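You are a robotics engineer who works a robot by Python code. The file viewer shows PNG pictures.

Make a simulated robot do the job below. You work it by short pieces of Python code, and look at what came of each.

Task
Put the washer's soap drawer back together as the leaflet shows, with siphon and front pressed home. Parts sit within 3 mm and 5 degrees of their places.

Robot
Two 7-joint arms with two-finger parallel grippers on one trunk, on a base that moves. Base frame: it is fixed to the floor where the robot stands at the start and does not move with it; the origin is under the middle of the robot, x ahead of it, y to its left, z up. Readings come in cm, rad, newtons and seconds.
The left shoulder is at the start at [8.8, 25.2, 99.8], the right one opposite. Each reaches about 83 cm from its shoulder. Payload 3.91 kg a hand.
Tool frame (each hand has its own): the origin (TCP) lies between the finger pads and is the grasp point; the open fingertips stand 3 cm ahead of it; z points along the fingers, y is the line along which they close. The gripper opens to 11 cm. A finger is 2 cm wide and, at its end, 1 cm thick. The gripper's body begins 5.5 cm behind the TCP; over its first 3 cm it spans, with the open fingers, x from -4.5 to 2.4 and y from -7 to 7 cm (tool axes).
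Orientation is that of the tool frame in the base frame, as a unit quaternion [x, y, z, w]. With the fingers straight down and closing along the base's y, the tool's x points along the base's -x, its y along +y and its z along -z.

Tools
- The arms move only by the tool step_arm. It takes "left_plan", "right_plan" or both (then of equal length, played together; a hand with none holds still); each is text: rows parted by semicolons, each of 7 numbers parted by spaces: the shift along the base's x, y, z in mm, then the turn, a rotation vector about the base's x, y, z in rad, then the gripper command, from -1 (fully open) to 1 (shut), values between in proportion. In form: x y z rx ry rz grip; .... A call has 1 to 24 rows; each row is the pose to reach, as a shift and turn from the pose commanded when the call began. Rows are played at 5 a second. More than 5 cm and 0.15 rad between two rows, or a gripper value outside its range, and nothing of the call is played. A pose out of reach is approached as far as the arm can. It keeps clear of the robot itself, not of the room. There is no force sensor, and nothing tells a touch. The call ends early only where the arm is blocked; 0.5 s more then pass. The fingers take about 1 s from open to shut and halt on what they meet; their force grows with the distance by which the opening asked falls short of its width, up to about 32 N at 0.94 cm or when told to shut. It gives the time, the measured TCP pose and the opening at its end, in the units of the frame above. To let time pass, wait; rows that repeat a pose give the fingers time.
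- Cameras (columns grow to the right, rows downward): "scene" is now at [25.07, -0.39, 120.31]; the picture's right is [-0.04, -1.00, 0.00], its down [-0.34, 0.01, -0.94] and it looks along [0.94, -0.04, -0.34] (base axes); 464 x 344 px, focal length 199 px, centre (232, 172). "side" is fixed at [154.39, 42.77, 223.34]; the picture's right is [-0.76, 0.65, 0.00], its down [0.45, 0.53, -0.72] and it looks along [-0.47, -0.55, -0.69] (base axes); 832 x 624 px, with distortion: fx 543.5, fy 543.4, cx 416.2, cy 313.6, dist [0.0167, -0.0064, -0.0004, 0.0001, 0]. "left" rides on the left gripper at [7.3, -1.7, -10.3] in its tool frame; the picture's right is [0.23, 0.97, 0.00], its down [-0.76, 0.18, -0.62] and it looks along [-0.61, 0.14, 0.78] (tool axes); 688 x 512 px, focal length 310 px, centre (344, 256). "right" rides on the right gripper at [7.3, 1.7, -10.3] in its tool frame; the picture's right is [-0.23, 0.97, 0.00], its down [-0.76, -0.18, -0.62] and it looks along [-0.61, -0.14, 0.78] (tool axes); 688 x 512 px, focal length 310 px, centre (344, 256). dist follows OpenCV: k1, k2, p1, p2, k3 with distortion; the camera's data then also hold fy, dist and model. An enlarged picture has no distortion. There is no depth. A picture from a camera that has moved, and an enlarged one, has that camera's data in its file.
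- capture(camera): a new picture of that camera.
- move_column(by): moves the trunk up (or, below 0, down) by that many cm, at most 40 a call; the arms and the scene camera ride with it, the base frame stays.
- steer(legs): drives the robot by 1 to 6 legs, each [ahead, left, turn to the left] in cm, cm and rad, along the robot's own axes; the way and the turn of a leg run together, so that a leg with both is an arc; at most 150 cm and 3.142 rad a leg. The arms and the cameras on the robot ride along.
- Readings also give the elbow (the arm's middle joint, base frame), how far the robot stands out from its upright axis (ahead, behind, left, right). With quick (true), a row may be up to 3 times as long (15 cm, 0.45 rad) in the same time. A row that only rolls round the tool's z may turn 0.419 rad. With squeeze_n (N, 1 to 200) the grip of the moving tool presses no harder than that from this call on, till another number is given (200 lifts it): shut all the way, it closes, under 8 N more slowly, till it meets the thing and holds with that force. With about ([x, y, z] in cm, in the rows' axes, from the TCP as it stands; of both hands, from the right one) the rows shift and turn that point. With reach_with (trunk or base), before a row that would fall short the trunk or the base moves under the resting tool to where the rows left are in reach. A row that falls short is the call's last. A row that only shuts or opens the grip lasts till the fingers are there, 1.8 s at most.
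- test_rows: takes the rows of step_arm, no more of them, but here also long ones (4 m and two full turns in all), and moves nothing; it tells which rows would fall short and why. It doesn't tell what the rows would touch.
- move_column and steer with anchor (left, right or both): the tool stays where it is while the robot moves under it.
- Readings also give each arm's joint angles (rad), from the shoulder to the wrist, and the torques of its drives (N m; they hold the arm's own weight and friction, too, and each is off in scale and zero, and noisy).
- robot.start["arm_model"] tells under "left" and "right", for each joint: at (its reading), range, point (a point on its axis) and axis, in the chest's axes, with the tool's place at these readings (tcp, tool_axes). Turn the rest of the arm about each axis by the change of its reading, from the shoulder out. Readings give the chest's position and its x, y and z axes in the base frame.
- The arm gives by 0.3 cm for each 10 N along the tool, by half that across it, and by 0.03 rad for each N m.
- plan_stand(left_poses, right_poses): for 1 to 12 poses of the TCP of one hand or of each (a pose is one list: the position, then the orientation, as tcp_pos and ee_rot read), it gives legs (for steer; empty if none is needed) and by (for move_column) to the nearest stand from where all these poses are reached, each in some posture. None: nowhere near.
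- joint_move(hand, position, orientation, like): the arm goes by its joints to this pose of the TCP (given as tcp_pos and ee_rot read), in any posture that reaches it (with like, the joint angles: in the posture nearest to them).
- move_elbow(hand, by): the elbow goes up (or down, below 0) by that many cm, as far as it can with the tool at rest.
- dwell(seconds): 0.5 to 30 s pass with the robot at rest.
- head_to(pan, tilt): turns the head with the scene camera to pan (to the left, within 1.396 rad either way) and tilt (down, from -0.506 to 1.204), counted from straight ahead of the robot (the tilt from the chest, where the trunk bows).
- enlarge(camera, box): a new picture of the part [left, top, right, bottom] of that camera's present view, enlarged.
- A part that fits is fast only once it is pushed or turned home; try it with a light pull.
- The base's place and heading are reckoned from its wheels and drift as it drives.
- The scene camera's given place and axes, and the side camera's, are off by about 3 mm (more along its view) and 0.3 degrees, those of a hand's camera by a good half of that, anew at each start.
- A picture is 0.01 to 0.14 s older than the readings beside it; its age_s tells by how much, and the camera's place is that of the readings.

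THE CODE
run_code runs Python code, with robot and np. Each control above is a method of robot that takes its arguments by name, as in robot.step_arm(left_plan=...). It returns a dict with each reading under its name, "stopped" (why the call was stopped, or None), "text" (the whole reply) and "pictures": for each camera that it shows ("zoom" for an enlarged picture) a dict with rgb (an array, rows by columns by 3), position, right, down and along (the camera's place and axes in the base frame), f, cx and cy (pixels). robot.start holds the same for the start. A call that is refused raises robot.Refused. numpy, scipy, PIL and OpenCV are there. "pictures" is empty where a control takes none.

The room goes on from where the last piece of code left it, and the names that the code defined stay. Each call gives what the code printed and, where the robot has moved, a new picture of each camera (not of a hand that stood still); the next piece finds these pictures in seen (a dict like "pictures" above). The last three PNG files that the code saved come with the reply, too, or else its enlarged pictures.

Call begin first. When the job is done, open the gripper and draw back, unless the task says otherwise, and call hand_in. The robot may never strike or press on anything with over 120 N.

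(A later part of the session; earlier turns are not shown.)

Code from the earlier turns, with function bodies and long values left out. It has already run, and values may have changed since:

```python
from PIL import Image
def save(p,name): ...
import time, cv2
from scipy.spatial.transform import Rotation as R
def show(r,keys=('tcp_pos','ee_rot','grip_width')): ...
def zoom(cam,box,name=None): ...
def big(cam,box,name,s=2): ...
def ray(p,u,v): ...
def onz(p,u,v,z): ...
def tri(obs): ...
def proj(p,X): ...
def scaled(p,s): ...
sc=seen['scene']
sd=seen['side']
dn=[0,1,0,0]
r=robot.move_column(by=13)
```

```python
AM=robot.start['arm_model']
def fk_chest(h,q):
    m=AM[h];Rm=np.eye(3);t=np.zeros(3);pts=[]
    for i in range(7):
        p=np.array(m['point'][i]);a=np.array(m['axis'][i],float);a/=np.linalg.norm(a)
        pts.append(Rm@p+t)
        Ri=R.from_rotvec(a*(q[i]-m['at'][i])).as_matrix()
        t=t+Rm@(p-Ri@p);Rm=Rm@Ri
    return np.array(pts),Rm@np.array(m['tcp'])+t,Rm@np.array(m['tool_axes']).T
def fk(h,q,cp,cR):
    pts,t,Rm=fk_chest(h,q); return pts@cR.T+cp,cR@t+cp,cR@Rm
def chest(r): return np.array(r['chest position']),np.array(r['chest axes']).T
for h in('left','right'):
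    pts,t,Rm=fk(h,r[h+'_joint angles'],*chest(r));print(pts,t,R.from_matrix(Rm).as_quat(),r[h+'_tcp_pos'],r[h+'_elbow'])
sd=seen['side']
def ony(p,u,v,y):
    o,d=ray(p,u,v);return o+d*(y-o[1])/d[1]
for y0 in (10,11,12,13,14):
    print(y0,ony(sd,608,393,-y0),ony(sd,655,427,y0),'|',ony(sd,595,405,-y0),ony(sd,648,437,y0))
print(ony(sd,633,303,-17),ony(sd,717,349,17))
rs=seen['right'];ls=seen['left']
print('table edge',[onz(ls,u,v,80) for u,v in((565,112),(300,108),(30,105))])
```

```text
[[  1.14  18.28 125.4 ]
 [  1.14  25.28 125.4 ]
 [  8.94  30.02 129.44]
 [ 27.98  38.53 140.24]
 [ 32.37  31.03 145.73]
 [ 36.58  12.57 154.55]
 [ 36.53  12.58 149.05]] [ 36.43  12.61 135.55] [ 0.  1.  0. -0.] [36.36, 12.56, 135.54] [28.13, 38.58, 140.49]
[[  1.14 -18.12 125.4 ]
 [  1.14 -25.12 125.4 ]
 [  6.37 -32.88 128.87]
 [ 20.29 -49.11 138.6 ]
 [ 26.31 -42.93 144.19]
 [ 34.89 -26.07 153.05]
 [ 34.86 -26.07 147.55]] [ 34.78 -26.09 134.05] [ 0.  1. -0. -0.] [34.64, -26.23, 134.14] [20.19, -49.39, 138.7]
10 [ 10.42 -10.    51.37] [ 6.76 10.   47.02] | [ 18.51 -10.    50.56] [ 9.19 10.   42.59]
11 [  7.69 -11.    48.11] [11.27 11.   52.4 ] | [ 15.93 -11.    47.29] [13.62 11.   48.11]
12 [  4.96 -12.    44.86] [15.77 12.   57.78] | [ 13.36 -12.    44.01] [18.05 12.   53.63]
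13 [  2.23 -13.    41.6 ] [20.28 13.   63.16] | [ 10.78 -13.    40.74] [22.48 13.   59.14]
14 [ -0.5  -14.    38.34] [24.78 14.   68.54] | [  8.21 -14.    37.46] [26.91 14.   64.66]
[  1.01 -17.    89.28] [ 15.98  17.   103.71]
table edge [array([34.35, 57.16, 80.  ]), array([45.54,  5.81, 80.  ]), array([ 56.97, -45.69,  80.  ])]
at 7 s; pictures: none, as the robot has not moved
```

```python
from scipy.optimize import least_squares
def Rz(a): return R.from_euler('z',a,degrees=True).as_matrix()
R0=R.from_quat([0,1,0,0]).as_matrix()
def down(psi): return Rz(psi)@R0
LB=np.array([[51.54,20.44,80],[54.56,-21.73,80],[68.98,-20.52,106.9],[65.5,21.4,106.9]])
uu,vv=np.meshgrid(np.linspace(0,1,22),np.linspace(0,1,12))
LP=((1-vv)[...,None]*((1-uu)[...,None]*LB[0]+uu[...,None]*LB[1])+vv[...,None]*((1-uu)[...,None]*LB[3]+uu[...,None]*LB[2])).reshape(-1,3)
def segd(a,b,P):
    d=b-a;t=np.clip((P-a)@d/(d@d+1e-9),0,1);return np.linalg.norm(P-a-t[:,None]*d,axis=1).min()
def clear(pts,t,Rm):
    sh,el,wr=pts[1],pts[3],pts[5]
    f=(el-wr)/np.linalg.norm(el-wr)
    c=[segd(sh,el,LP)-7,segd(el,wr+f*8,LP)-8.5,segd(wr,t-Rm[:,2]*10,LP)-5.5,
       segd(t-Rm[:,2]*7+Rm[:,1]*5,t-Rm[:,2]*7-Rm[:,1]*5,LP)-3.5,segd(t+Rm@[7.3,0,-11],t+Rm@[7.3,0,-11.1],LP)-4]
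    return np.array(c)
def ik(h,pos,Rt,cp,cR,q0,el=None,wel=0.0):
    rg=np.array(AM[h]['range']);q0=np.clip(q0,rg[:,0]+.02,rg[:,1]-.02)
    def f(q):
        pts,t,Rm=fk(h,q,cp,cR)
        e=np.r_[t-pos,20*R.from_matrix(Rm@Rt.T).as_rotvec(),0.002*(q-q0)]
        if el is not None: e=np.r_[e,wel*(pts[3]-el)]
        return e
    s=least_squares(f,q0,bounds=(rg[:,0]+.01,rg[:,1]-.01),max_nfev=60)
    return s.x,np.linalg.norm(s.fun[:6])
def stand(bx,by,hd,lv):
    cx,cz,b={0:(6.9,101.04,.625),12:(4.9,112.33,.502),18:(3.0,118.5,.39),25:(-1.1,125.7,.156)}[lv]
    return np.array([bx,by,0])+Rz(hd)@[cx,0,cz],Rz(hd)@R.from_euler('y',b).as_matrix()
def elbow_circle(sh,wr,sw,L1=33.4,L2=30.9):
    d=np.linalg.norm(wr-sh)
    if d>L1+L2-1: return None
    u=(wr-sh)/d;a=(L1**2-L2**2+d*d)/(2*d);rr=np.sqrt(L1**2-a*a)
    up=np.array([0,0,1.])-u*u[2];up/=np.linalg.norm(up);rt=np.cross(u,up)
    return sh+a*u+rr*(np.cos(np.radians(sw))*up+np.sin(np.radians(sw))*rt)
T={'div':([84.5,-1.5,87],-9),'siph':([88,10,87],81),'grid':([83.5,5.5,85],81),'front':([91,-11,89],81),'pdiv':([68.8,-45,87],-2),'psiph':([75.2,-41,87],88),'pfront':([72.3,-28,89],-2)}
for st in [(25,-20,13,12),(25,-20,35,12),(22,-8,30,12),(22,-8,45,12),(22,-8,45,18),(19,5,45,12)]:
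    cp,cR=stand(*st);sh=cp+cR@[2,-25.2,0];print(st,sh)
    for k,(p,psi) in T.items():
        p=np.array(p,float);wr=p+[0,0,19];out=[]
        for sw in(0,20,40,60,80):
            e=elbow_circle(sh,wr,sw)
            if e is None: out.append(None);continue
            pts=np.zeros((7,3));pts[1]=sh;pts[3]=e;pts[5]=wr
            out.append(round(clear(pts,p,down(psi))[:2].min(),1))
        print('  ',k,round(np.linalg.norm(wr-sh)),out)
```

```text
(25, -20, 13, 12) [ 37.15 -43.06 111.37]
   div 63 [np.float64(-3.7), np.float64(-3.6), np.float64(-4.1), np.float64(-5.0), np.float64(-6.5)]
   siph 74 [None, None, None, None, None]
   grid 68 [None, None, None, None, None]
   front 63 [np.float64(-0.2), np.float64(0.3), np.float64(0.6), np.float64(0.6), np.float64(0.4)]
   pdiv 32 [np.float64(16.9), np.float64(19.2), np.float64(21.0), np.float64(22.4), np.float64(23.0)]
   psiph 38 [np.float64(13.3), np.float64(15.4), np.float64(17.1), np.float64(18.2), np.float64(18.9)]
   pfront 38 [np.float64(3.6), np.float64(5.0), np.float64(6.1), np.float64(6.8), np.float64(7.1)]
(25, -20, 35, 12) [ 44.9  -36.83 111.37]
   div 53 [np.float64(3.5), np.float64(4.4), np.float64(4.7), np.float64(3.9), np.float64(2.9)]
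   siph 64 [None, None, None, None, None]
   grid 58 [np.float64(0.8), np.float64(1.7), np.float64(1.9), np.float64(0.9), np.float64(-0.8)]
   front 53 [np.float64(7.7), np.float64(8.2), np.float64(8.4), np.float64(8.3), np.float64(8.0)]
   pdiv 26 [np.float64(16.7), np.float64(19.0), np.float64(20.8), np.float64(21.3), np.float64(21.3)]
   psiph 31 [np.float64(13.2), np.float64(15.3), np.float64(17.0), np.float64(18.2), np.float64(18.8)]
   pfront 29 [np.float64(3.6), np.float64(5.1), np.float64(6.3), np.float64(7.0), np.float64(7.3)]
(22, -8, 30, 12) [ 40.36 -26.5  111.37]
   div 51 [np.float64(3.6), np.float64(4.1), np.float64(3.9), np.float64(2.2), np.float64(-0.1)]
   siph 60 [np.float64(1.6), np.float64(2.0), np.float64(1.3), np.float64(-0.6), np.float64(-3.5)]
   grid 54 [np.float64(1.6), np.float64(2.3), np.float64(2.2), np.float64(0.8), np.float64(-2.4)]
   front 53 [np.float64(7.0), np.float64(7.0), np.float64(6.1), np.float64(5.1), np.float64(4.0)]
   pdiv 34 [np.float64(15.6), np.float64(17.5), np.float64(19.1), np.float64(20.2), np.float64(20.5)]
   psiph 38 [np.float64(11.9), np.float64(13.7), np.float64(15.1), np.float64(16.0), np.float64(16.5)]
   pfront 32 [np.float64(2.8), np.float64(4.3), np.float64(5.3), np.float64(6.0), np.float64(6.1)]
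(22, -8, 45, 12) [ 44.52 -21.11 111.37]
   div 45 [np.float64(5.3), np.float64(5.8), np.float64(5.7), np.float64(4.5), np.float64(2.1)]
   siph 54 [np.float64(6.0), np.float64(6.9), np.float64(5.1), np.float64(1.8), np.float64(-2.3)]
   grid 48 [np.float64(3.8), np.float64(4.7), np.float64(5.0), np.float64(2.3), np.float64(-1.9)]
   front 48 [np.float64(9.3), np.float64(9.2), np.float64(8.1), np.float64(6.7), np.float64(5.4)]
   pdiv 34 [np.float64(15.1), np.float64(16.6), np.float64(16.6), np.float64(16.6), np.float64(16.6)]
   psiph 37 [np.float64(11.6), np.float64(13.1), np.float64(14.3), np.float64(15.1), np.float64(15.4)]
   pfront 29 [np.float64(2.8), np.float64(4.1), np.float64(5.0), np.float64(5.6), np.float64(5.7)]
(22, -8, 45, 18) [ 43.25 -22.39 117.74]
   div 48 [np.float64(5.9), np.float64(6.3), np.float64(6.3), np.float64(5.3), np.float64(2.4)]
   siph 56 [np.float64(6.4), np.float64(7.1), np.float64(6.9), np.float64(4.9), np.float64(1.0)]
   grid 51 [np.float64(4.2), np.float64(5.1), np.float64(5.2), np.float64(4.5), np.float64(1.0)]
   front 50 [np.float64(10.2), np.float64(10.1), np.float64(9.1), np.float64(7.5), np.float64(5.6)]
   pdiv 36 [np.float64(15.9), np.float64(17.6), np.float64(18.8), np.float64(19.6), np.float64(19.6)]
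   psiph 39 [np.float64(12.4), np.float64(13.9), np.float64(14.9), np.float64(15.6), np.float64(15.7)]
   pfront 31 [np.float64(3.4), np.float64(4.6), np.float64(5.5), np.float64(5.9), np.float64(5.9)]
(19, 5, 45, 12) [ 41.52  -8.11 111.37]
   div 44 [np.float64(5.2), np.float64(5.1), np.float64(4.1), np.float64(1.7), np.float64(-3.1)]
   siph 50 [np.float64(6.8), np.float64(7.1), np.float64(6.4), np.float64(3.2), np.float64(-2.0)]
   grid 45 [np.float64(4.2), np.float64(4.4), np.float64(3.9), np.float64(1.9), np.float64(-3.2)]
   front 50 [np.float64(8.5), np.float64(7.7), np.float64(5.7), np.float64(2.5), np.float64(-0.7)]
   pdiv 46 [np.float64(12.6), np.float64(14.3), np.float64(15.4), np.float64(16.0), np.float64(16.1)]
   psiph 47 [np.float64(8.9), np.float64(10.4), np.float64(11.4), np.float64(11.9), np.float64(12.1)]
   pfront 37 [np.float64(1.5), np.float64(2.4), np.float64(3.0), np.float64(3.3), np.float64(3.3)]
at 7 s; pictures: none, as the robot has not moved
```

```python
def quat(Rm): return [float(x) for x in R.from_matrix(Rm).as_quat()]
r=robot.joint_move(hand='left',position=[22,42,100],orientation=quat(down(-100)))
print(r['text'])
```

```text
time_s: 11.1
left_tcp_pos: [22.21, 41.94, 99.91]
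left_ee_rot: [0.766, 0.643, -0.001, -0.002]
left_grip_width: 11.02
left_joint angles: [0.707, 1.838, -0.948, 2.44, 1.429, -1.157, -1.033]
left_joint torques: [6.82, 9.43, 7.57, 1.1, -0.11, 0.17, 0.02]
left_elbow: [-0.95, 57.88, 131.82]
right_tcp_pos: [34.54, -26.22, 134.29]
right_ee_rot: [0.002, 1.0, 0.0, 0.0]
right_grip_width: 10.98
right_joint angles: [2.32, 0.89, -1.44, 1.84, -1.009, 2.011, -2.035]
right_joint torques: [13.28, -3.77, 6.26, -3.66, 0.18, 0.13, 0.16]
right_elbow: [19.85, -49.16, 138.59]
trunk travel left (down, up): [-50.7, 0.7]
robot x, y, heading: [0.24, -0.04, -0.007]
stands out: [39.4, 28.0, 65.3, 56.2]
chest position: [-1.05, -0.05, 125.73]
chest axes: [[0.9881, 0.0, -0.1536], [0.0, 1.0, -0.0001], [0.1536, 0.0, 0.9881]]
head pan, tilt: [-0.042, 0.351]
at 11 s; pictures: scene, left, side
```

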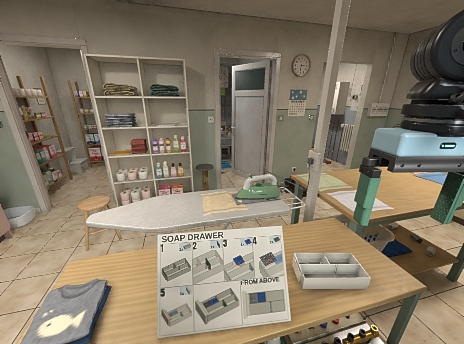

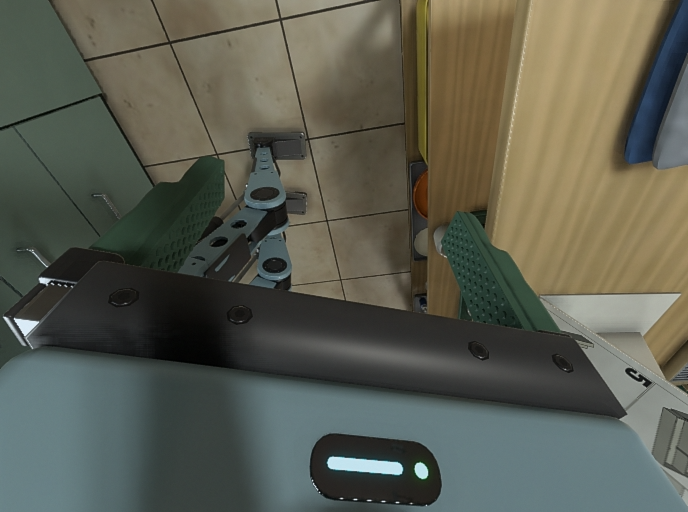

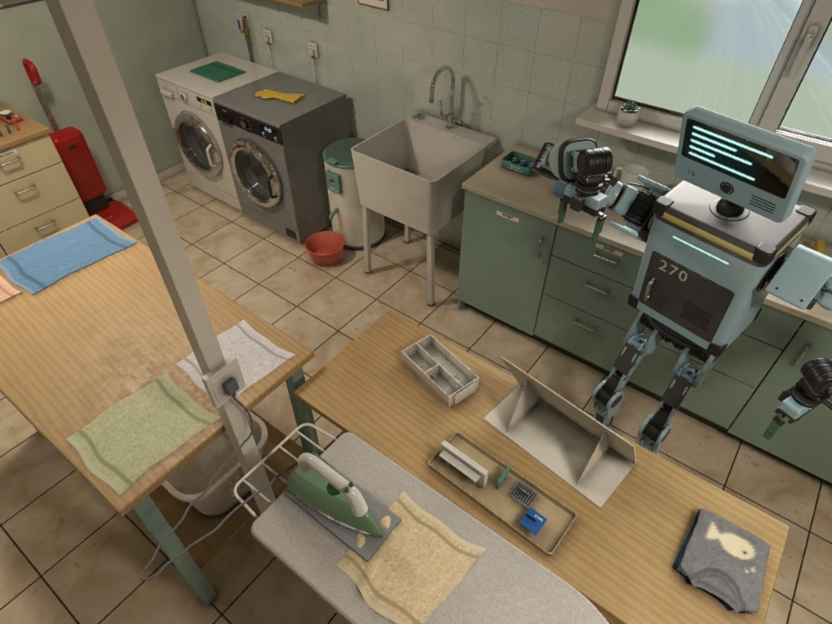

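```python
ls=seen['left']
print('toe',onz(ls,305,133,2),onz(ls,305,159,2),onz(ls,305,213,2),'knee',ony(ls,287,200,14),'shelf',onz(ls,406,160,15),onz(ls,428,160,48))
r=robot.steer(legs=[[18,-8,0],[0,0,0.79]]); print(r['text'])
```

```text
toe [ 9.86 15.97  2.  ] [9.65 6.93 2.  ] [  9.12 -15.32   2.  ] knee [10.1  14.   45.66] shelf [42.83 13.47 15.  ] [40.05 26.15 48.  ]
time_s: 14.6
left_tcp_pos: [4.18, 37.33, 99.95]
left_ee_rot: [0.463, 0.886, 0.001, -0.001]
left_grip_width: 11.02
left_joint angles: [0.709, 1.845, -0.953, 2.442, 1.428, -1.147, -1.035]
left_joint torques: [6.4, 8.2, 7.67, 0.9, -0.1, 0.0, -0.06]
left_elbow: [-23.29, 32.18, 131.92]
right_tcp_pos: [60.85, -2.33, 134.31]
right_ee_rot: [-0.379, 0.926, 0.0, 0.0]
right_grip_width: 10.98
right_joint angles: [2.32, 0.89, -1.44, 1.84, -1.007, 2.012, -2.033]
right_joint torques: [12.4, -3.28, 6.12, -3.58, 0.11, 0.03, 0.15]
right_elbow: [66.67, -28.97, 138.55]
trunk travel left (down, up): [-50.7, 0.7]
robot x, y, heading: [18.15, -8.06, 0.78]
stands out: [39.4, 28.0, 65.2, 56.2]
chest position: [17.32, -8.8, 125.77]
chest axes: [[0.7015, 0.696, -0.1533], [-0.7043, 0.7099, 0.0], [0.1088, 0.108, 0.9882]]
head pan, tilt: [-0.042, 0.351]
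at 15 s; pictures: scene, right, left, side
```

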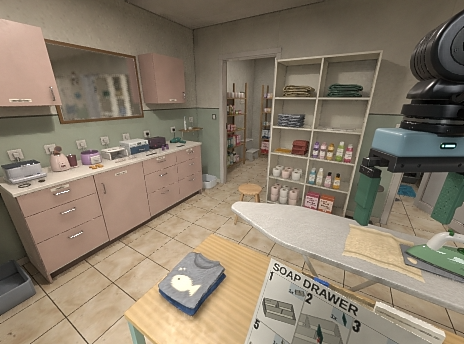

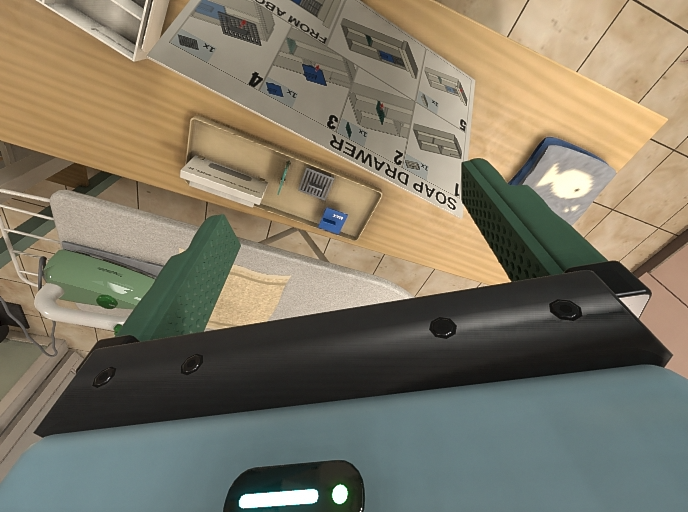

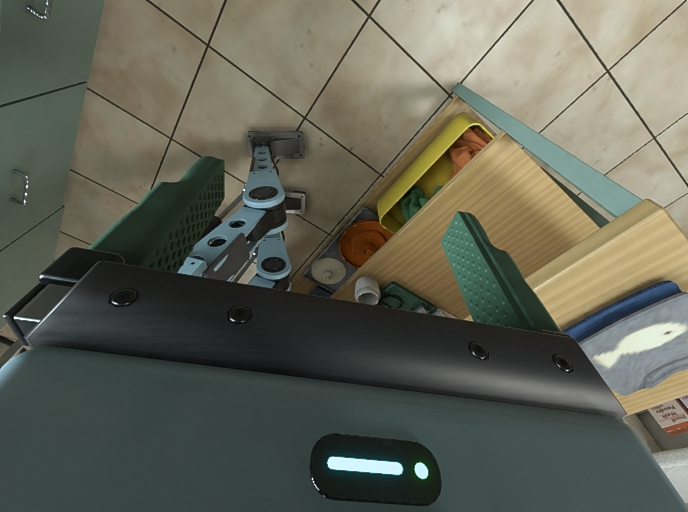

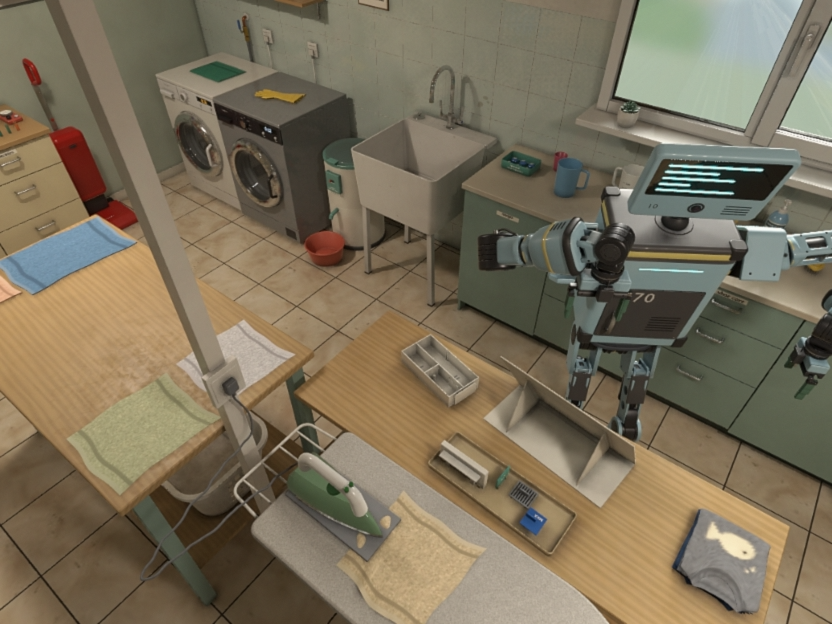

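```python
r=robot.steer(legs=[[2.8,-2.8,0]]); print(r['stopped'],r['robot x, y, heading'],r['time_s'])
r=robot.move_column(by=-7); print(r['text'])
cp,cR=chest(r);sh=cp+cR@[2,-25.2,0]
np.set_printoptions(legacy='1.25')
q=np.array(r['right_joint angles'])
TT=dict(T);TT.update({'siph-':([88,10,87],-99),'grid-':([83.5,5.5,85],-99),'front-':([91,-11,89],-99),'psiph-':([75.2,-41,87],-92),'pfront-':([72.3,-28,89],178),'hidiv':([84.5,-1.5,112],-9),'hipdiv':([68.8,-45,110],-2)})
for k,(p,psi) in TT.items():
    p=np.array(p,float)
    for sw in (25,50):
        e=elbow_circle(sh,p+[0,0,19],sw)
        best=None
        for q7 in(-2.5,-1,1,2.5):
            q0=q.copy();q0[6]=q7
            qq,err=ik('right',p,down(psi),cp,cR,q0,e,0.1)
            if best is None or err<best[1]: best=(qq,err)
        qq,err=best
        print(k,sw,qq,round(err,2),clear(*fk('right',qq,cp,cR)).round(1))
```

```text
stopped in leg 1: the robot was blocked (the scanner: something stands in the base's way); the commanded pose is now the measured one [20.18, -7.63, 0.782] 17.6
time_s: 19.1
left_tcp_pos: [5.15, 36.73, 90.9]
left_ee_rot: [0.463, 0.885, -0.047, -0.015]
left_grip_width: 11.02
left_joint angles: [0.592, 2.014, -0.838, 2.508, 1.428, -0.935, -1.011]
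left_joint torques: [5.51, 9.64, 5.4, 0.35, -0.07, -0.05, 0.06]
left_elbow: [-16.44, 35.47, 130.07]
right_tcp_pos: [62.43, -2.27, 127.48]
right_ee_rot: [-0.379, 0.925, 0.001, 0.002]
right_grip_width: 10.98
right_joint angles: [2.621, 0.942, -1.422, 1.957, -0.906, 2.011, -1.941]
right_joint torques: [10.77, -3.59, 5.3, -3.94, 0.15, 0.08, 0.11]
right_elbow: [71.25, -27.95, 131.36]
trunk travel left (down, up): [-43.7, 7.7]
robot x, y, heading: [20.18, -7.64, 0.782]
stands out: [39.0, 28.0, 63.9, 57.4]
chest position: [22.18, -5.71, 118.6]
chest axes: [[0.6565, 0.651, -0.3811], [-0.7041, 0.7101, 0.0], [0.2706, 0.2684, 0.9245]]
head pan, tilt: [-0.042, 0.349]
div 25 [ 2.35  0.87 -2.56  1.57 -1.26  0.91 -1.73] 0.11 [ 9.2  5.1 11.6 16.6  9. ]
div 50 [ 2.35  0.87 -2.56  1.57 -1.26  0.91 -1.73] 0.0 [ 9.3  5.1 11.6 16.6  8.9]
siph 25 [ 2.18  0.49 -2.56  1.07 -0.87  0.96  2.76] 0.03 [ 7.4  5.5 16.  17.2 17.6]
siph 50 [ 2.12  0.56 -2.37  1.08 -1.06  1.04  2.82] 0.0 [ 6.   4.8 16.  17.2 17.6]
grid 25 [ 2.25  0.64 -2.56  1.42 -1.11  0.85  2.99] 0.07 [ 8.4  4.3 11.4 13.9 14.2]
grid 50 [ 2.24  0.66 -2.53  1.42 -1.13  0.86  2.99] 0.07 [ 8.1  4.2 11.5 13.9 14.3]
front 25 [ 2.41  1.08 -2.56  1.44 -1.25  1.04  2.68] 0.13 [10.3  6.8 17.3 17.5 18.2]
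front 50 [ 2.41  1.09 -2.56  1.45 -1.26  1.04  2.68] 0.02 [10.4  6.8 17.3 17.5 18.1]
pdiv 25 [ 0.86  2.22 -1.64  2.08 -1.3   0.43 -2.66] 0.0 [22.4 17.8 18.9 16.5 19.9]
pdiv 50 [ 1.43  2.28 -1.84  2.08 -1.58  0.81 -2.58] 0.0 [22.7 19.2 18.9 16.5 19.9]
psiph 25 [ 0.59  2.13 -1.31  1.97 -1.13  0.46  2.05] 0.0 [21.2 14.  15.9 17.6 25.1]
psiph 50 [ 1.27  2.09 -1.64  1.97 -1.49  0.83  2.21] 0.0 [22.1 15.2 15.9 17.6 25.1]
pfront 25 [ 0.23  2.23 -0.83  2.25 -1.47  0.42 -1.96] 0.0 [20.2  4.7  2.7  5.   2.9]
pfront 50 [ 0.83  2.01 -1.14  2.25 -1.64  0.82 -1.95] 0.0 [20.8  5.6  2.7  5.   2.9]
siph- 25 [ 2.18  0.49 -2.56  1.07 -0.87  0.96 -0.38] 0.03 [ 7.4  5.5 16.  17.2 20.8]
siph- 50 [ 2.12  0.56 -2.37  1.08 -1.06  1.04 -0.32] 0.0 [ 6.   4.8 16.  17.2 20.8]
grid- 25 [ 2.25  0.64 -2.56  1.42 -1.11  0.85 -0.15] 0.07 [ 8.4  4.3 11.4 13.9 17.3]
grid- 50 [ 2.2   0.7  -2.45  1.42 -1.21  0.91 -0.12] 0.0 [ 7.3  4.  11.4 13.9 17.3]
front- 25 [ 2.41  1.08 -2.56  1.44 -1.25  1.04 -0.47] 0.13 [10.3  6.8 17.3 17.5 21.5]
front- 50 [ 2.41  1.09 -2.56  1.45 -1.26  1.04 -0.46] 0.02 [10.4  6.8 17.3 17.5 21.4]
psiph- 25 [ 0.59  2.13 -1.31  1.97 -1.13  0.46 -1.09] 0.0 [21.2 14.  15.9 17.6 12.3]
psiph- 50 [ 1.27  2.09 -1.64  1.97 -1.49  0.83 -0.93] 0.0 [22.1 15.2 15.9 17.6 12.3]
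pfront- 25 [ 0.23  2.23 -0.83  2.25 -1.47  0.42  1.18] 0.0 [20.2  4.7  2.7  5.  10.8]
pfront- 50 [ 0.83  2.01 -1.14  2.25 -1.64  0.82  1.19] 0.0 [20.8  5.6  2.7  5.  10.8]
hidiv 25 [ 2.88  0.86 -2.56  1.55 -1.01  1.41 -1.84] 0.15 [17.1 18.6 17.3 16.5 15. ]
hidiv 50 [ 2.88  0.86 -2.56  1.56 -1.02  1.4  -1.84] 0.04 [17.1 18.6 17.3 16.5 15. ]
hipdiv 25 [ 1.45  2.56 -1.18  2.07 -1.16  1.47 -2.76] 0.7 [22.7 27.  22.1 18.3 24.7]
hipdiv 50 [ 1.49  2.56 -1.19  2.08 -1.18  1.49 -2.75] 0.38 [22.7 27.  22.2 18.3 24.9]
at 19 s; pictures: scene, right, left, side
```

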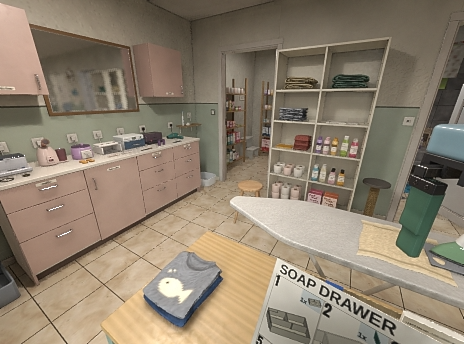

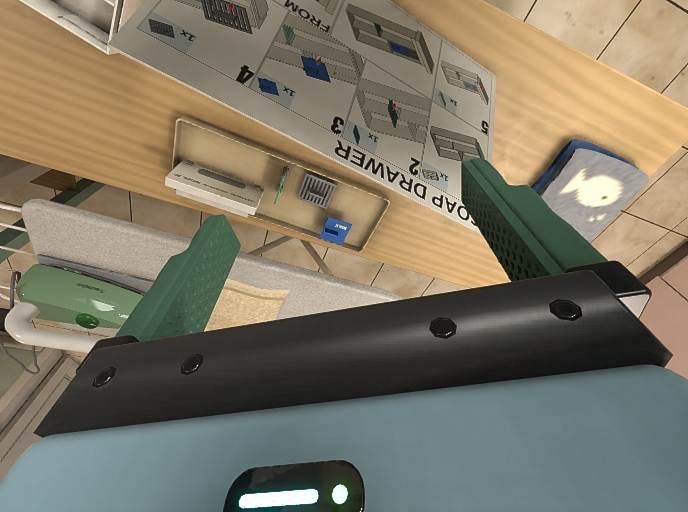

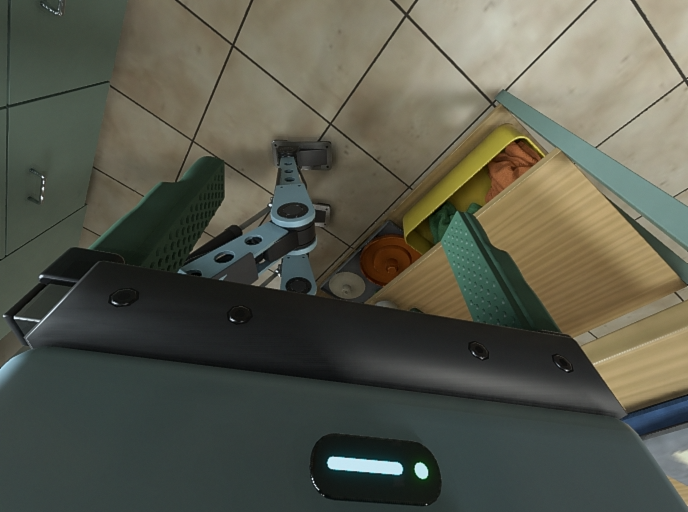

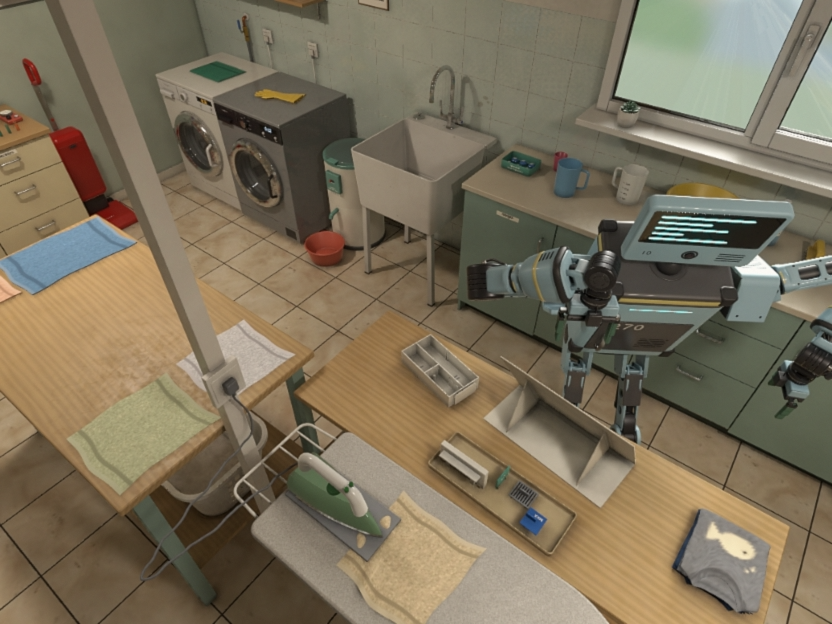

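```python
ST={'r':r,'g':{'right':-1,'left':-1}}
def pose(h='right'):
    r=ST['r'];return np.array(r[h+'_tcp_pos'],float),R.from_quat(r[h+'_ee_rot']).as_matrix()
def psi_of(Rm): 
    M=Rm@R0.T;return np.degrees(np.arctan2(M[1,0],M[0,0]))
def gcmd(w): return float(np.clip(1-2*w/11.0,-1,1))
def stat(h='right'):
    r=ST['r'];p,Rm=pose(h)
    tilt=np.degrees(R.from_matrix(Rm@down(psi_of(Rm)).T).as_rotvec())
    print(f"t={r['time_s']} {h} p={p} psi={psi_of(Rm):.2f} tilt={tilt[:2]} w={r[h+'_grip_width']} q={np.array(r[h+'_joint angles'])} el={np.array(r[h+'_elbow'])} clr={clear(*fk(h,r[h+'_joint angles'],*chest(r))).round(1)} stop={r['stopped']}")
    for l in r['text'].split('\n'):
        if 'reach' in l or 'short' in l or 'block' in l or 'touch' in l: print('   !!',l)
def mkrows(wps,h,grip,step,astep):
    p0,Rb=pose(h);pa,Ra=p0,Rb;rows=[]
    for p,Rm in wps:
        p=np.array(p,float);rv=R.from_matrix(Rm@Ra.T).as_rotvec()
        n=max(1,int(np.ceil(max(np.linalg.norm(p-pa)/step,np.linalg.norm(rv)/astep))))
        for i in range(1,n+1):
            pi=pa+(p-pa)*i/n;Ri=R.from_rotvec(rv*i/n).as_matrix()@Ra
            rows.append((pi,Ri))
        pa,Ra=p,Rm
    return rows
def fmt(rows,p0,Rb,grip):
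    return ';'.join(' '.join(f'{x:.2f}' for x in (p-p0)*10)+' '+' '.join(f'{x:.4f}' for x in R.from_matrix(Rm@Rb.T).as_rotvec())+f' {grip:.4f}' for p,Rm in rows)
def go(wps,h='right',grip=None,step=3.0,astep=0.12,test=True,quiet=False,**kw):
    if grip is not None: ST['g'][h]=grip
    rows=mkrows(wps,h,grip,step,astep);p0,Rb=pose(h)
    while rows:
        ch,rows=rows[:24],rows[24:]
        plan={h+'_plan':fmt(ch,p0,Rb,ST['g'][h])}
        if test:
            t=robot.test_rows(**plan)['text']
            if 'short' in t: print('TEST:',t);return False
        r=robot.step_arm(**plan,**kw);ST['r']=r
        if r['stopped'] or 'out of reach' in r['text']: stat(h);return False
        p0,Rb=ch[-1]
    if not quiet: stat(h)
    return True
def rel(d,rv=(0,0,0),h='right',n=1,grip=None,quiet=False,hold=0,**kw):
    if grip is not None: ST['g'][h]=grip
    d=np.array(d,float)*10;rv=np.array(rv,float)
    rows=[' '.join(f'{x:.2f}' for x in d*i/n)+' '+' '.join(f'{x:.4f}' for x in rv*i/n)+f" {ST['g'][h]:.4f}" for i in range(1,n+1)]
    rows+=rows[-1:]*hold
    ST['r']=robot.step_arm(**{h+'_plan':';'.join(rows)},**kw)
    if not quiet: stat(h)
    return ST['r']
def cap(c='right'): return robot.capture(camera=c)['pictures'][c]
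go([([72,-10,120],down(20)),([74,-30,118],down(0)),([72,-42,108],down(0))])
```

```text
TEST: right hand would fall short: row 7, 8, 9, 10, 11, 12, 13, 14, 15, 16, 17, 18 (row 7: joint 1, 6 at its end (1 is at the shoulder); short by 1.3 cm and 0.017 rad; another posture of the arm reaches the last pose; with reach_with the robot looks for a place from which the rows are in reach)
at 19 s; pictures: scene, side
```

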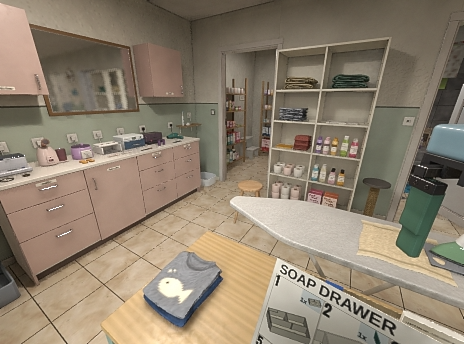

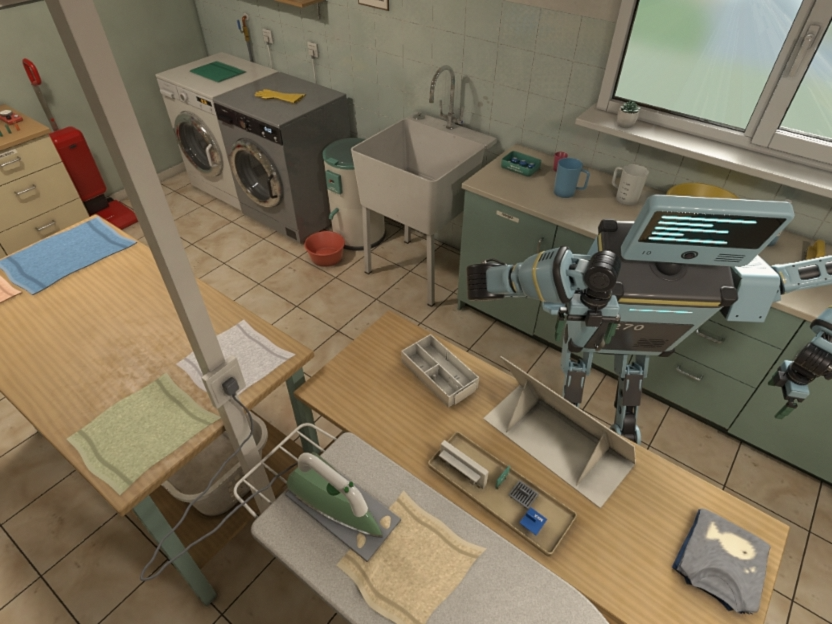

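```python
pl,Rl=pose('left')
go([([-3,42,102],Rl)],h='left')
r=robot.steer(legs=[[0,0,-0.80]]);ST['r']=r;print(r['robot x, y, heading']);stat()
r=robot.head_to(pan=-0.7,tilt=0.8);ST['r']=r;print(r['text'])
```

```text
t=20.7 left p=[ -3.01  41.95 101.91] psi=-55.08 tilt=[-4.09  4.07] w=11.02 q=[ 0.91  2.4  -0.98  2.33  1.97 -1.03 -1.71] el=[-18.28  24.15 138.43] clr=[51.3 65.5 60.8 59.  68.2] stop=None
[19.7, -7.95, 0.011]
t=23.3 right p=[ 54.36 -33.8  127.34] psi=0.46 tilt=[0.11 0.  ] w=10.98 q=[ 2.62  0.94 -1.42  1.96 -0.9   2.01 -1.94] el=[ 42.57 -58.23 131.53] clr=[38.3 35.8 30.8 28.7 36.6] stop=None
time_s: 24.7
left_tcp_pos: [38.18, 43.69, 101.91]
left_ee_rot: [0.761, 0.646, -0.039, -0.032]
left_grip_width: 11.02
left_joint angles: [0.909, 2.393, -0.983, 2.335, 1.97, -1.03, -1.707]
left_joint torques: [2.13, 8.5, 6.71, -2.63, -0.03, 0.05, -0.02]
left_elbow: [14.81, 41.55, 138.25]
right_tcp_pos: [54.36, -33.81, 127.33]
right_ee_rot: [-0.004, 1.0, 0.001, 0.0]
right_grip_width: 10.98
right_joint angles: [2.621, 0.942, -1.421, 1.955, -0.904, 2.012, -1.941]
right_joint torques: [11.21, -3.9, 5.42, -4.18, 0.15, 0.1, 0.15]
right_elbow: [42.57, -58.23, 131.53]
trunk travel left (down, up): [-43.7, 7.8]
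robot x, y, heading: [19.7, -7.95, 0.01]
stands out: [39.1, 28.0, 61.6, 57.4]
chest position: [23.19, -7.84, 118.63]
chest axes: [[0.9235, 0.0086, -0.3835], [-0.0093, 1.0, 0.0], [0.3835, 0.0036, 0.9235]]
head pan, tilt: [-0.7, 0.798]
at 25 s; pictures: scene, right, left, side
```

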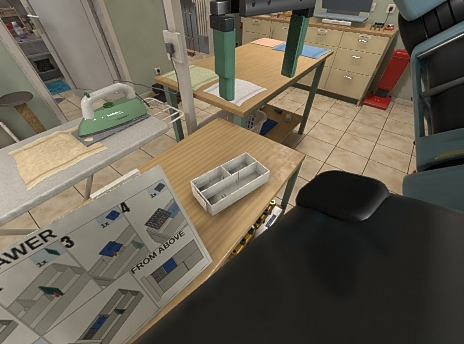

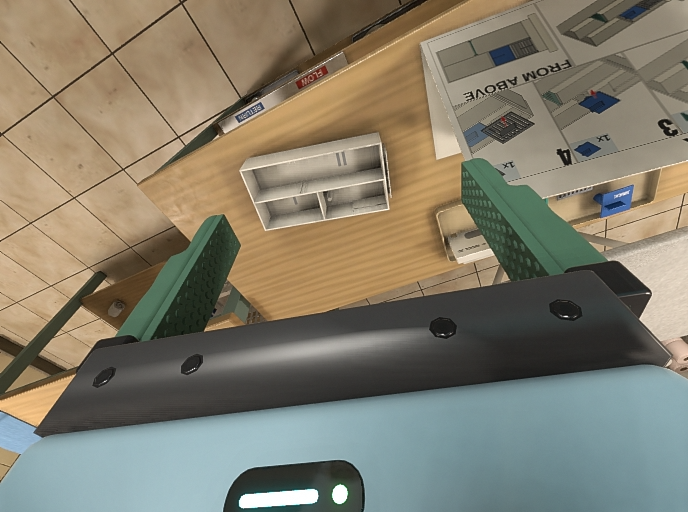

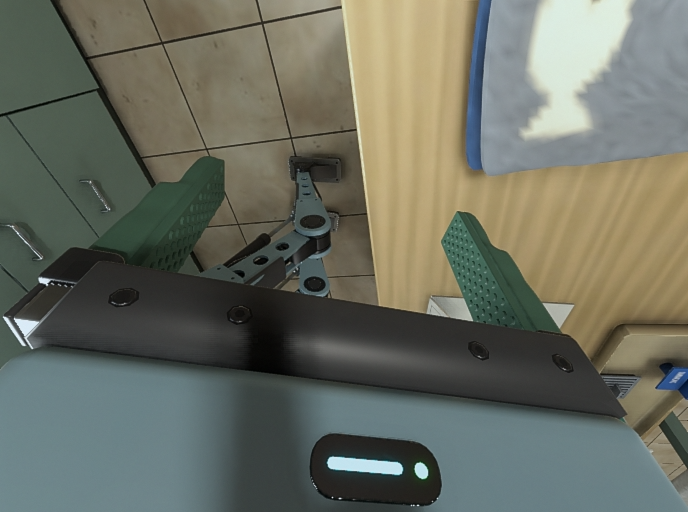

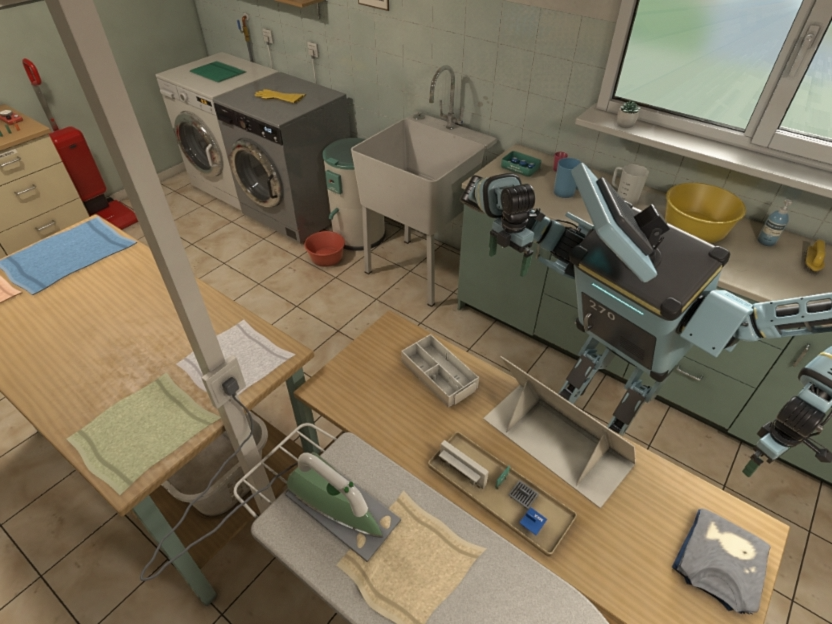

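```python
V={}
V['hi']=seen['right']
ok=go([([66,-42,115],down(0)),([69,-43,98],down(0))])
if ok:
    V['d1']=cap()
    V['d1z']=zoom('right',[150,20,550,320],'a.png')
```

```text
t=27.7 right p=[ 69.13 -42.89  97.89] psi=-0.11 tilt=[-0.23  0.  ] w=10.98 q=[ 2.06  1.07 -1.74  1.78 -1.54  1.49 -2.42] el=[ 44.37 -60.71 119.34] clr=[37.1 21.1 16.8 13.7 19.3] stop=None
at 28 s; pictures: scene, right, side, a.png
```

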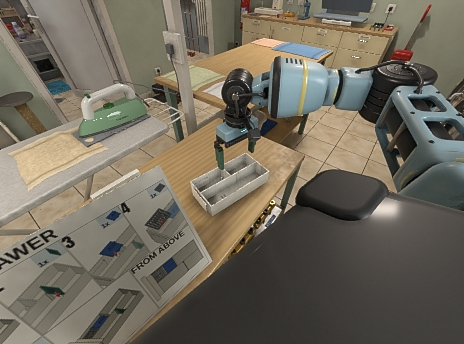

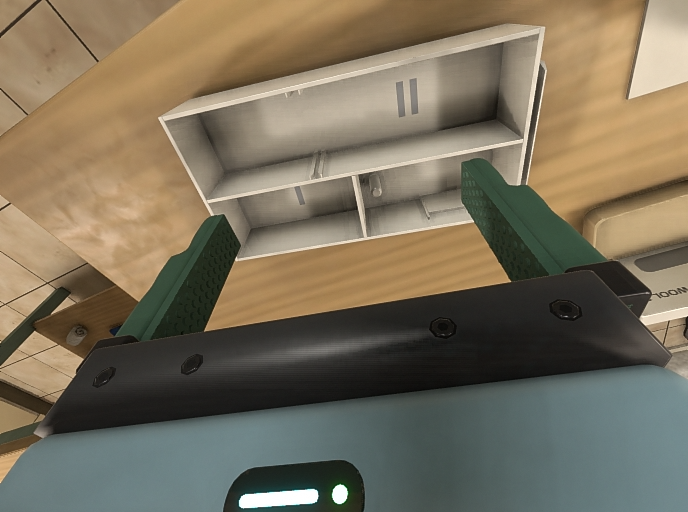

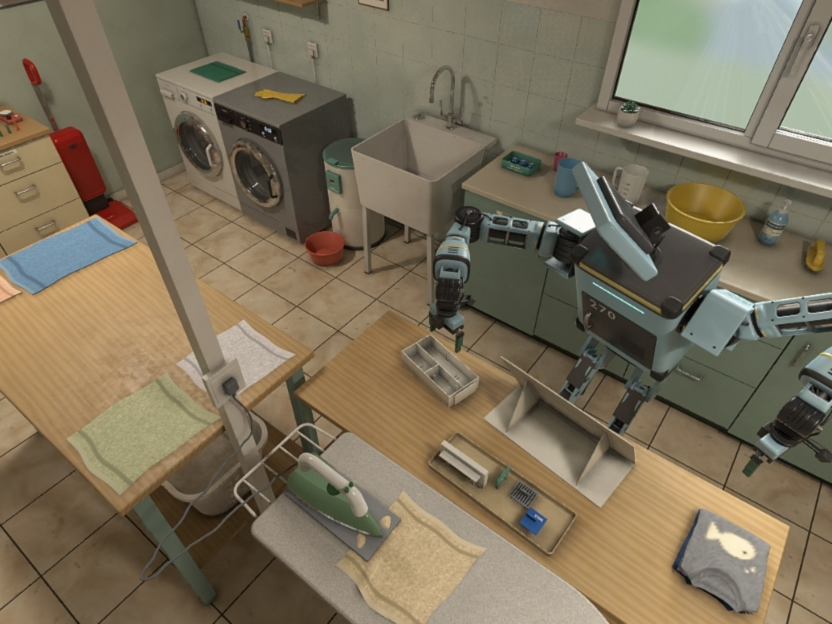

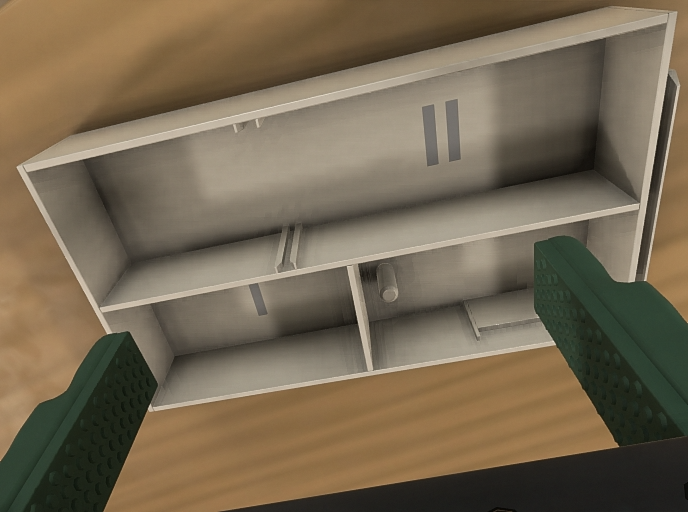

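```python
def mosaic(cam,box,s):
    """one big pinhole picture of box at s times, from enlarged tiles"""
    base=cap(cam);H,W=base['rgb'].shape[:2]
    l,t,rr,b=box;tw,th=W/s,H/s
    out=np.zeros((int((b-t)*s),int((rr-l)*s),3),np.uint8)
    P=dict(base);P.pop('dist',None);P.pop('fy',None);P['f']=base['f']*s;P['cx']=(base['cx']-l)*s;P['cy']=(base['cy']-t)*s
    nx=int(np.ceil((rr-l)/(tw-4)));ny=int(np.ceil((b-t)/(th-4)))
    for j in range(ny):
        for i in range(nx):
            x0=min(max(0,l-2+i*(tw-4)),W-tw);y0=min(max(0,t-2+j*(th-4)),H-th)
            z=zoom(cam,[x0,y0,x0+tw,y0+th])
            k=P['f']/z['f']
            M=np.array([[k,0,P['cx']-k*z['cx']+0.5*k-0.5],[0,k,P['cy']-k*z['cy']+0.5*k-0.5]])
            im=cv2.warpAffine(z['rgb'].astype(np.uint8),M,out.shape[1::-1],flags=cv2.INTER_LINEAR)
            mk=np.zeros(z['rgb'].shape[:2],np.uint8);mk[2:-2,2:-2]=255
            m=cv2.warpAffine(mk,M,out.shape[1::-1])>250
            out[m]=im[m]
    P['rgb']=out;P['tcp']=pose(cam) if cam in('left','right') else None
    return P
def ortho(p,z,xr,yr,res=30,name=None,grid=1.0,F=None,gain=1.0):
    xs=xr[1]-(np.arange(int((xr[1]-xr[0])*res))+.5)/res;ys=yr[1]-(np.arange(int((yr[1]-yr[0])*res))+.5)/res
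    X,Y=np.meshgrid(xs,ys,indexing='ij');P=np.stack([X,Y,np.full_like(X,z)],-1)
    if F is not None: P=P@F[1].T+F[0]
    uv=(proj(p,P)-0.5).astype(np.float32)
    im=cv2.remap(p['rgb'].astype(np.uint8),uv[...,0],uv[...,1],cv2.INTER_CUBIC)
    im=np.clip(im*float(gain),0,255).astype(np.uint8)
    if grid:
        ov=im.copy()
        for x in np.arange(np.ceil(xr[0]/grid)*grid,xr[1],grid):
            v=int((xr[1]-x)*res);cv2.line(ov,(0,v),(im.shape[1],v),(0,255,255),1);cv2.putText(im,f'{x:g}',(0,v-2),0,.4,(255,0,0),1);cv2.putText(ov,f'{x:g}',(0,v-2),0,.4,(255,0,0),1)
        for y in np.arange(np.ceil(yr[0]/grid)*grid,yr[1],grid):
            u=int((yr[1]-y)*res);cv2.line(ov,(u,0),(u,im.shape[0]),(0,255,255),1);cv2.putText(im,f'{y:g}',(u+1,12),0,.4,(255,0,0),1);cv2.putText(ov,f'{y:g}',(u+1,12),0,.4,(255,0,0),1)
        im=cv2.addWeighted(im,.78,ov,.22,0)
    if name: Image.fromarray(im).save(name)
    return im
t0=time.time()
V['m1']=mosaic('right',[140,10,570,280],3);print(time.time()-t0)
ortho(V['m1'],85.5,(63,81),(-58,-27),36,'a.png')
def tilted(psi,a): return Rz(psi)@R.from_euler('y',a,degrees=True).as_matrix()@R0
go([([74,-42,101],tilted(0,20))])
V['m2']=mosaic('right',[140,10,570,280],3)
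ortho(V['m2'],85.5,(63,81),(-58,-27),36,'b.png')
```

```text
4.327730178833008
t=28.8 right p=[ 74.1  -42.02 101.19] psi=-0.10 tilt=[ 0.13 20.04] w=10.98 q=[ 2.06  0.74 -1.73  1.22 -1.31  1.83 -2.65] el=[ 51.56 -53.06 120.5 ] clr=[31.7 19.2 17.9 14.6 18.7] stop=None
at 29 s; pictures: scene, right, side, a.png, b.png
```

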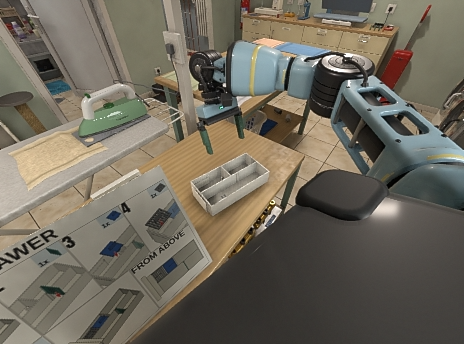

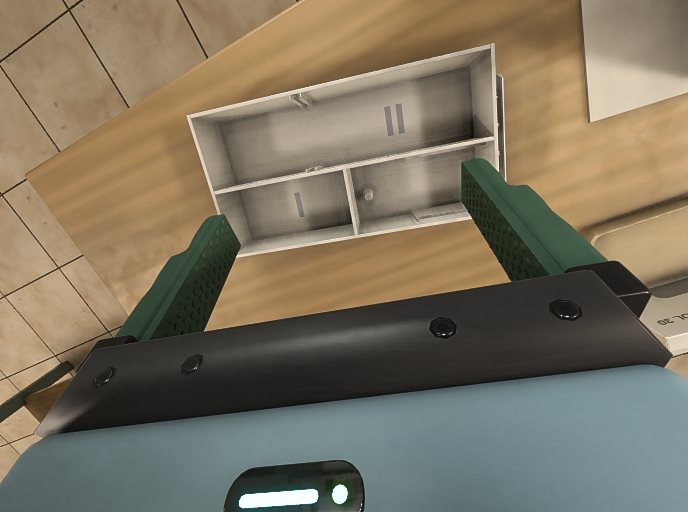

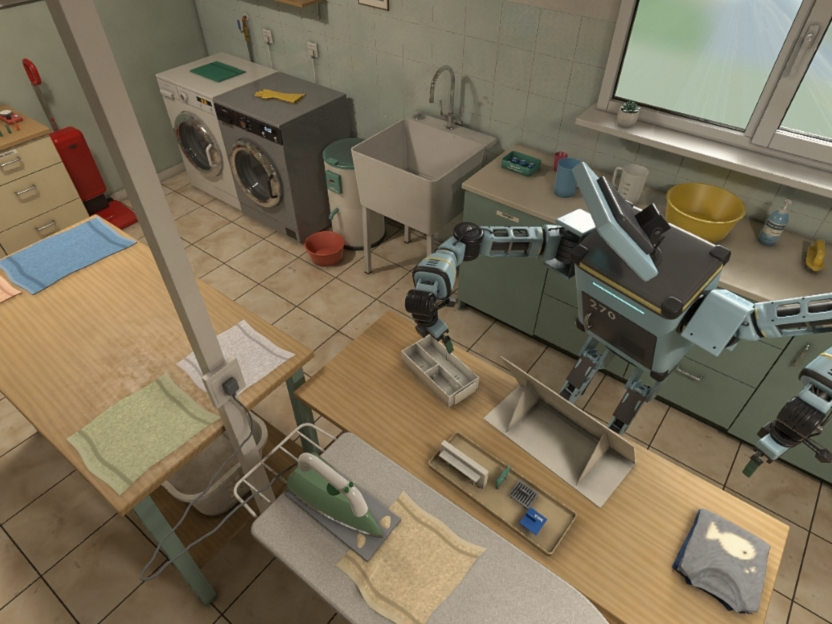

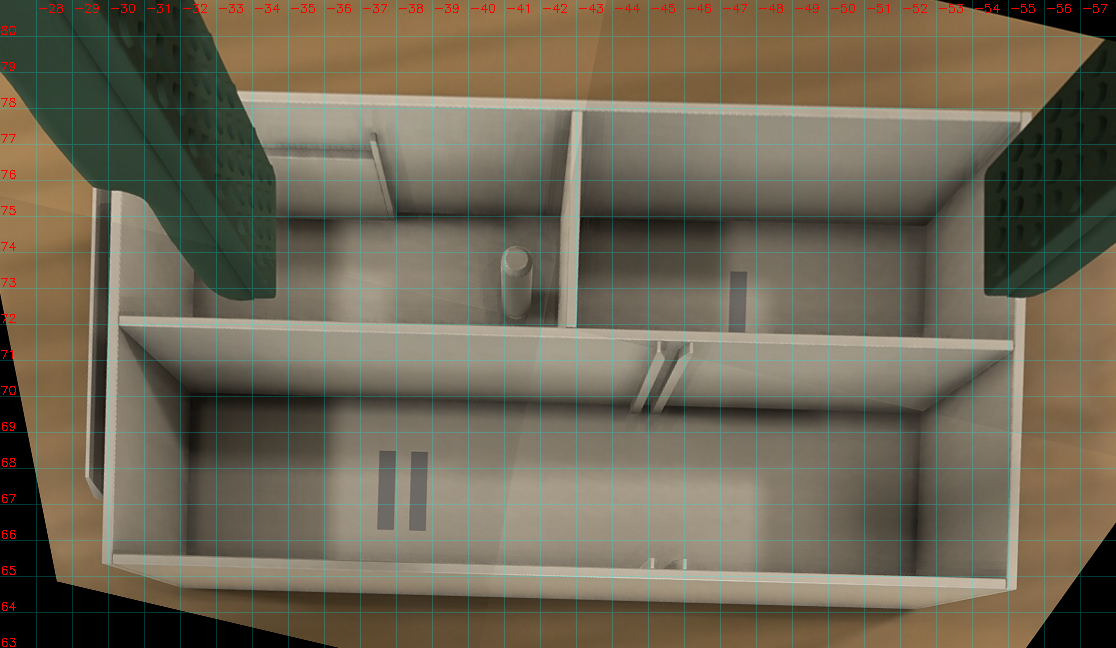

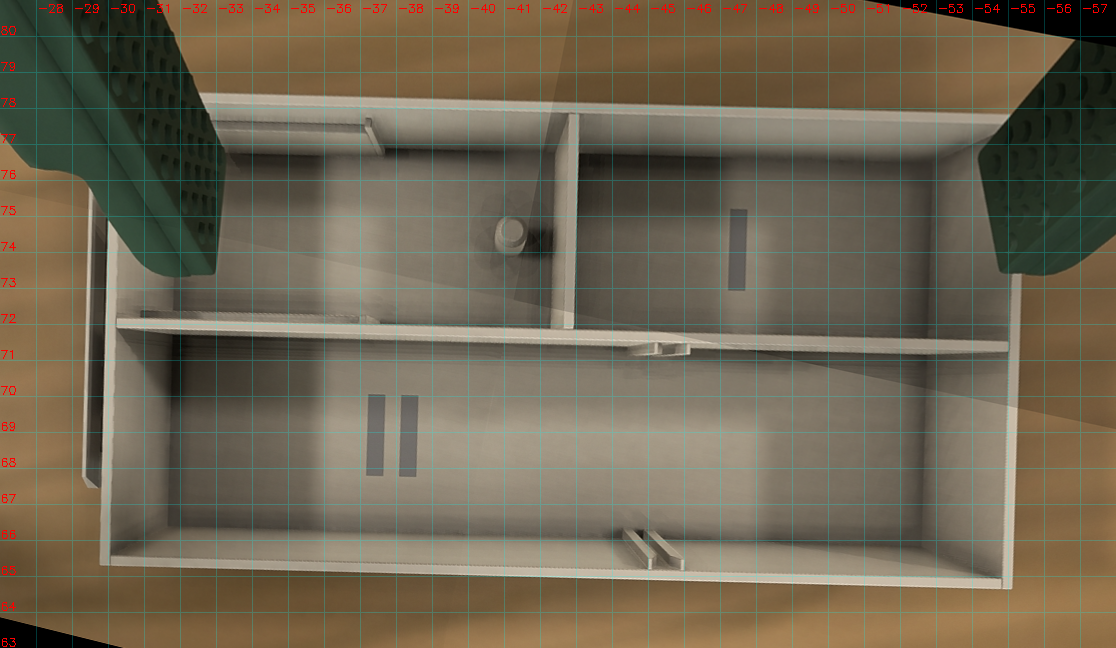

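```python
go([([78,-38,101],down(-45)),([79,-33,99],down(-90))])
V['m3']=mosaic('right',[100,0,600,300],3)
Image.fromarray(V['m3']['rgb']).save('a.png')
ortho(V['m3'],85.5,(63,81),(-58,-27),36,'b.png')
```

```text
t=32.2 right p=[ 78.87 -33.06  98.85] psi=-90.00 tilt=[-0.08  0.24] w=10.98 q=[ 2.09  0.64 -1.79  1.35 -1.44  1.46 -0.87] el=[ 53.55 -50.36 120.92] clr=[29.2 12.4 10.5  9.8  7.6] stop=None
at 32 s; pictures: scene, right, side, a.png, b.png
```

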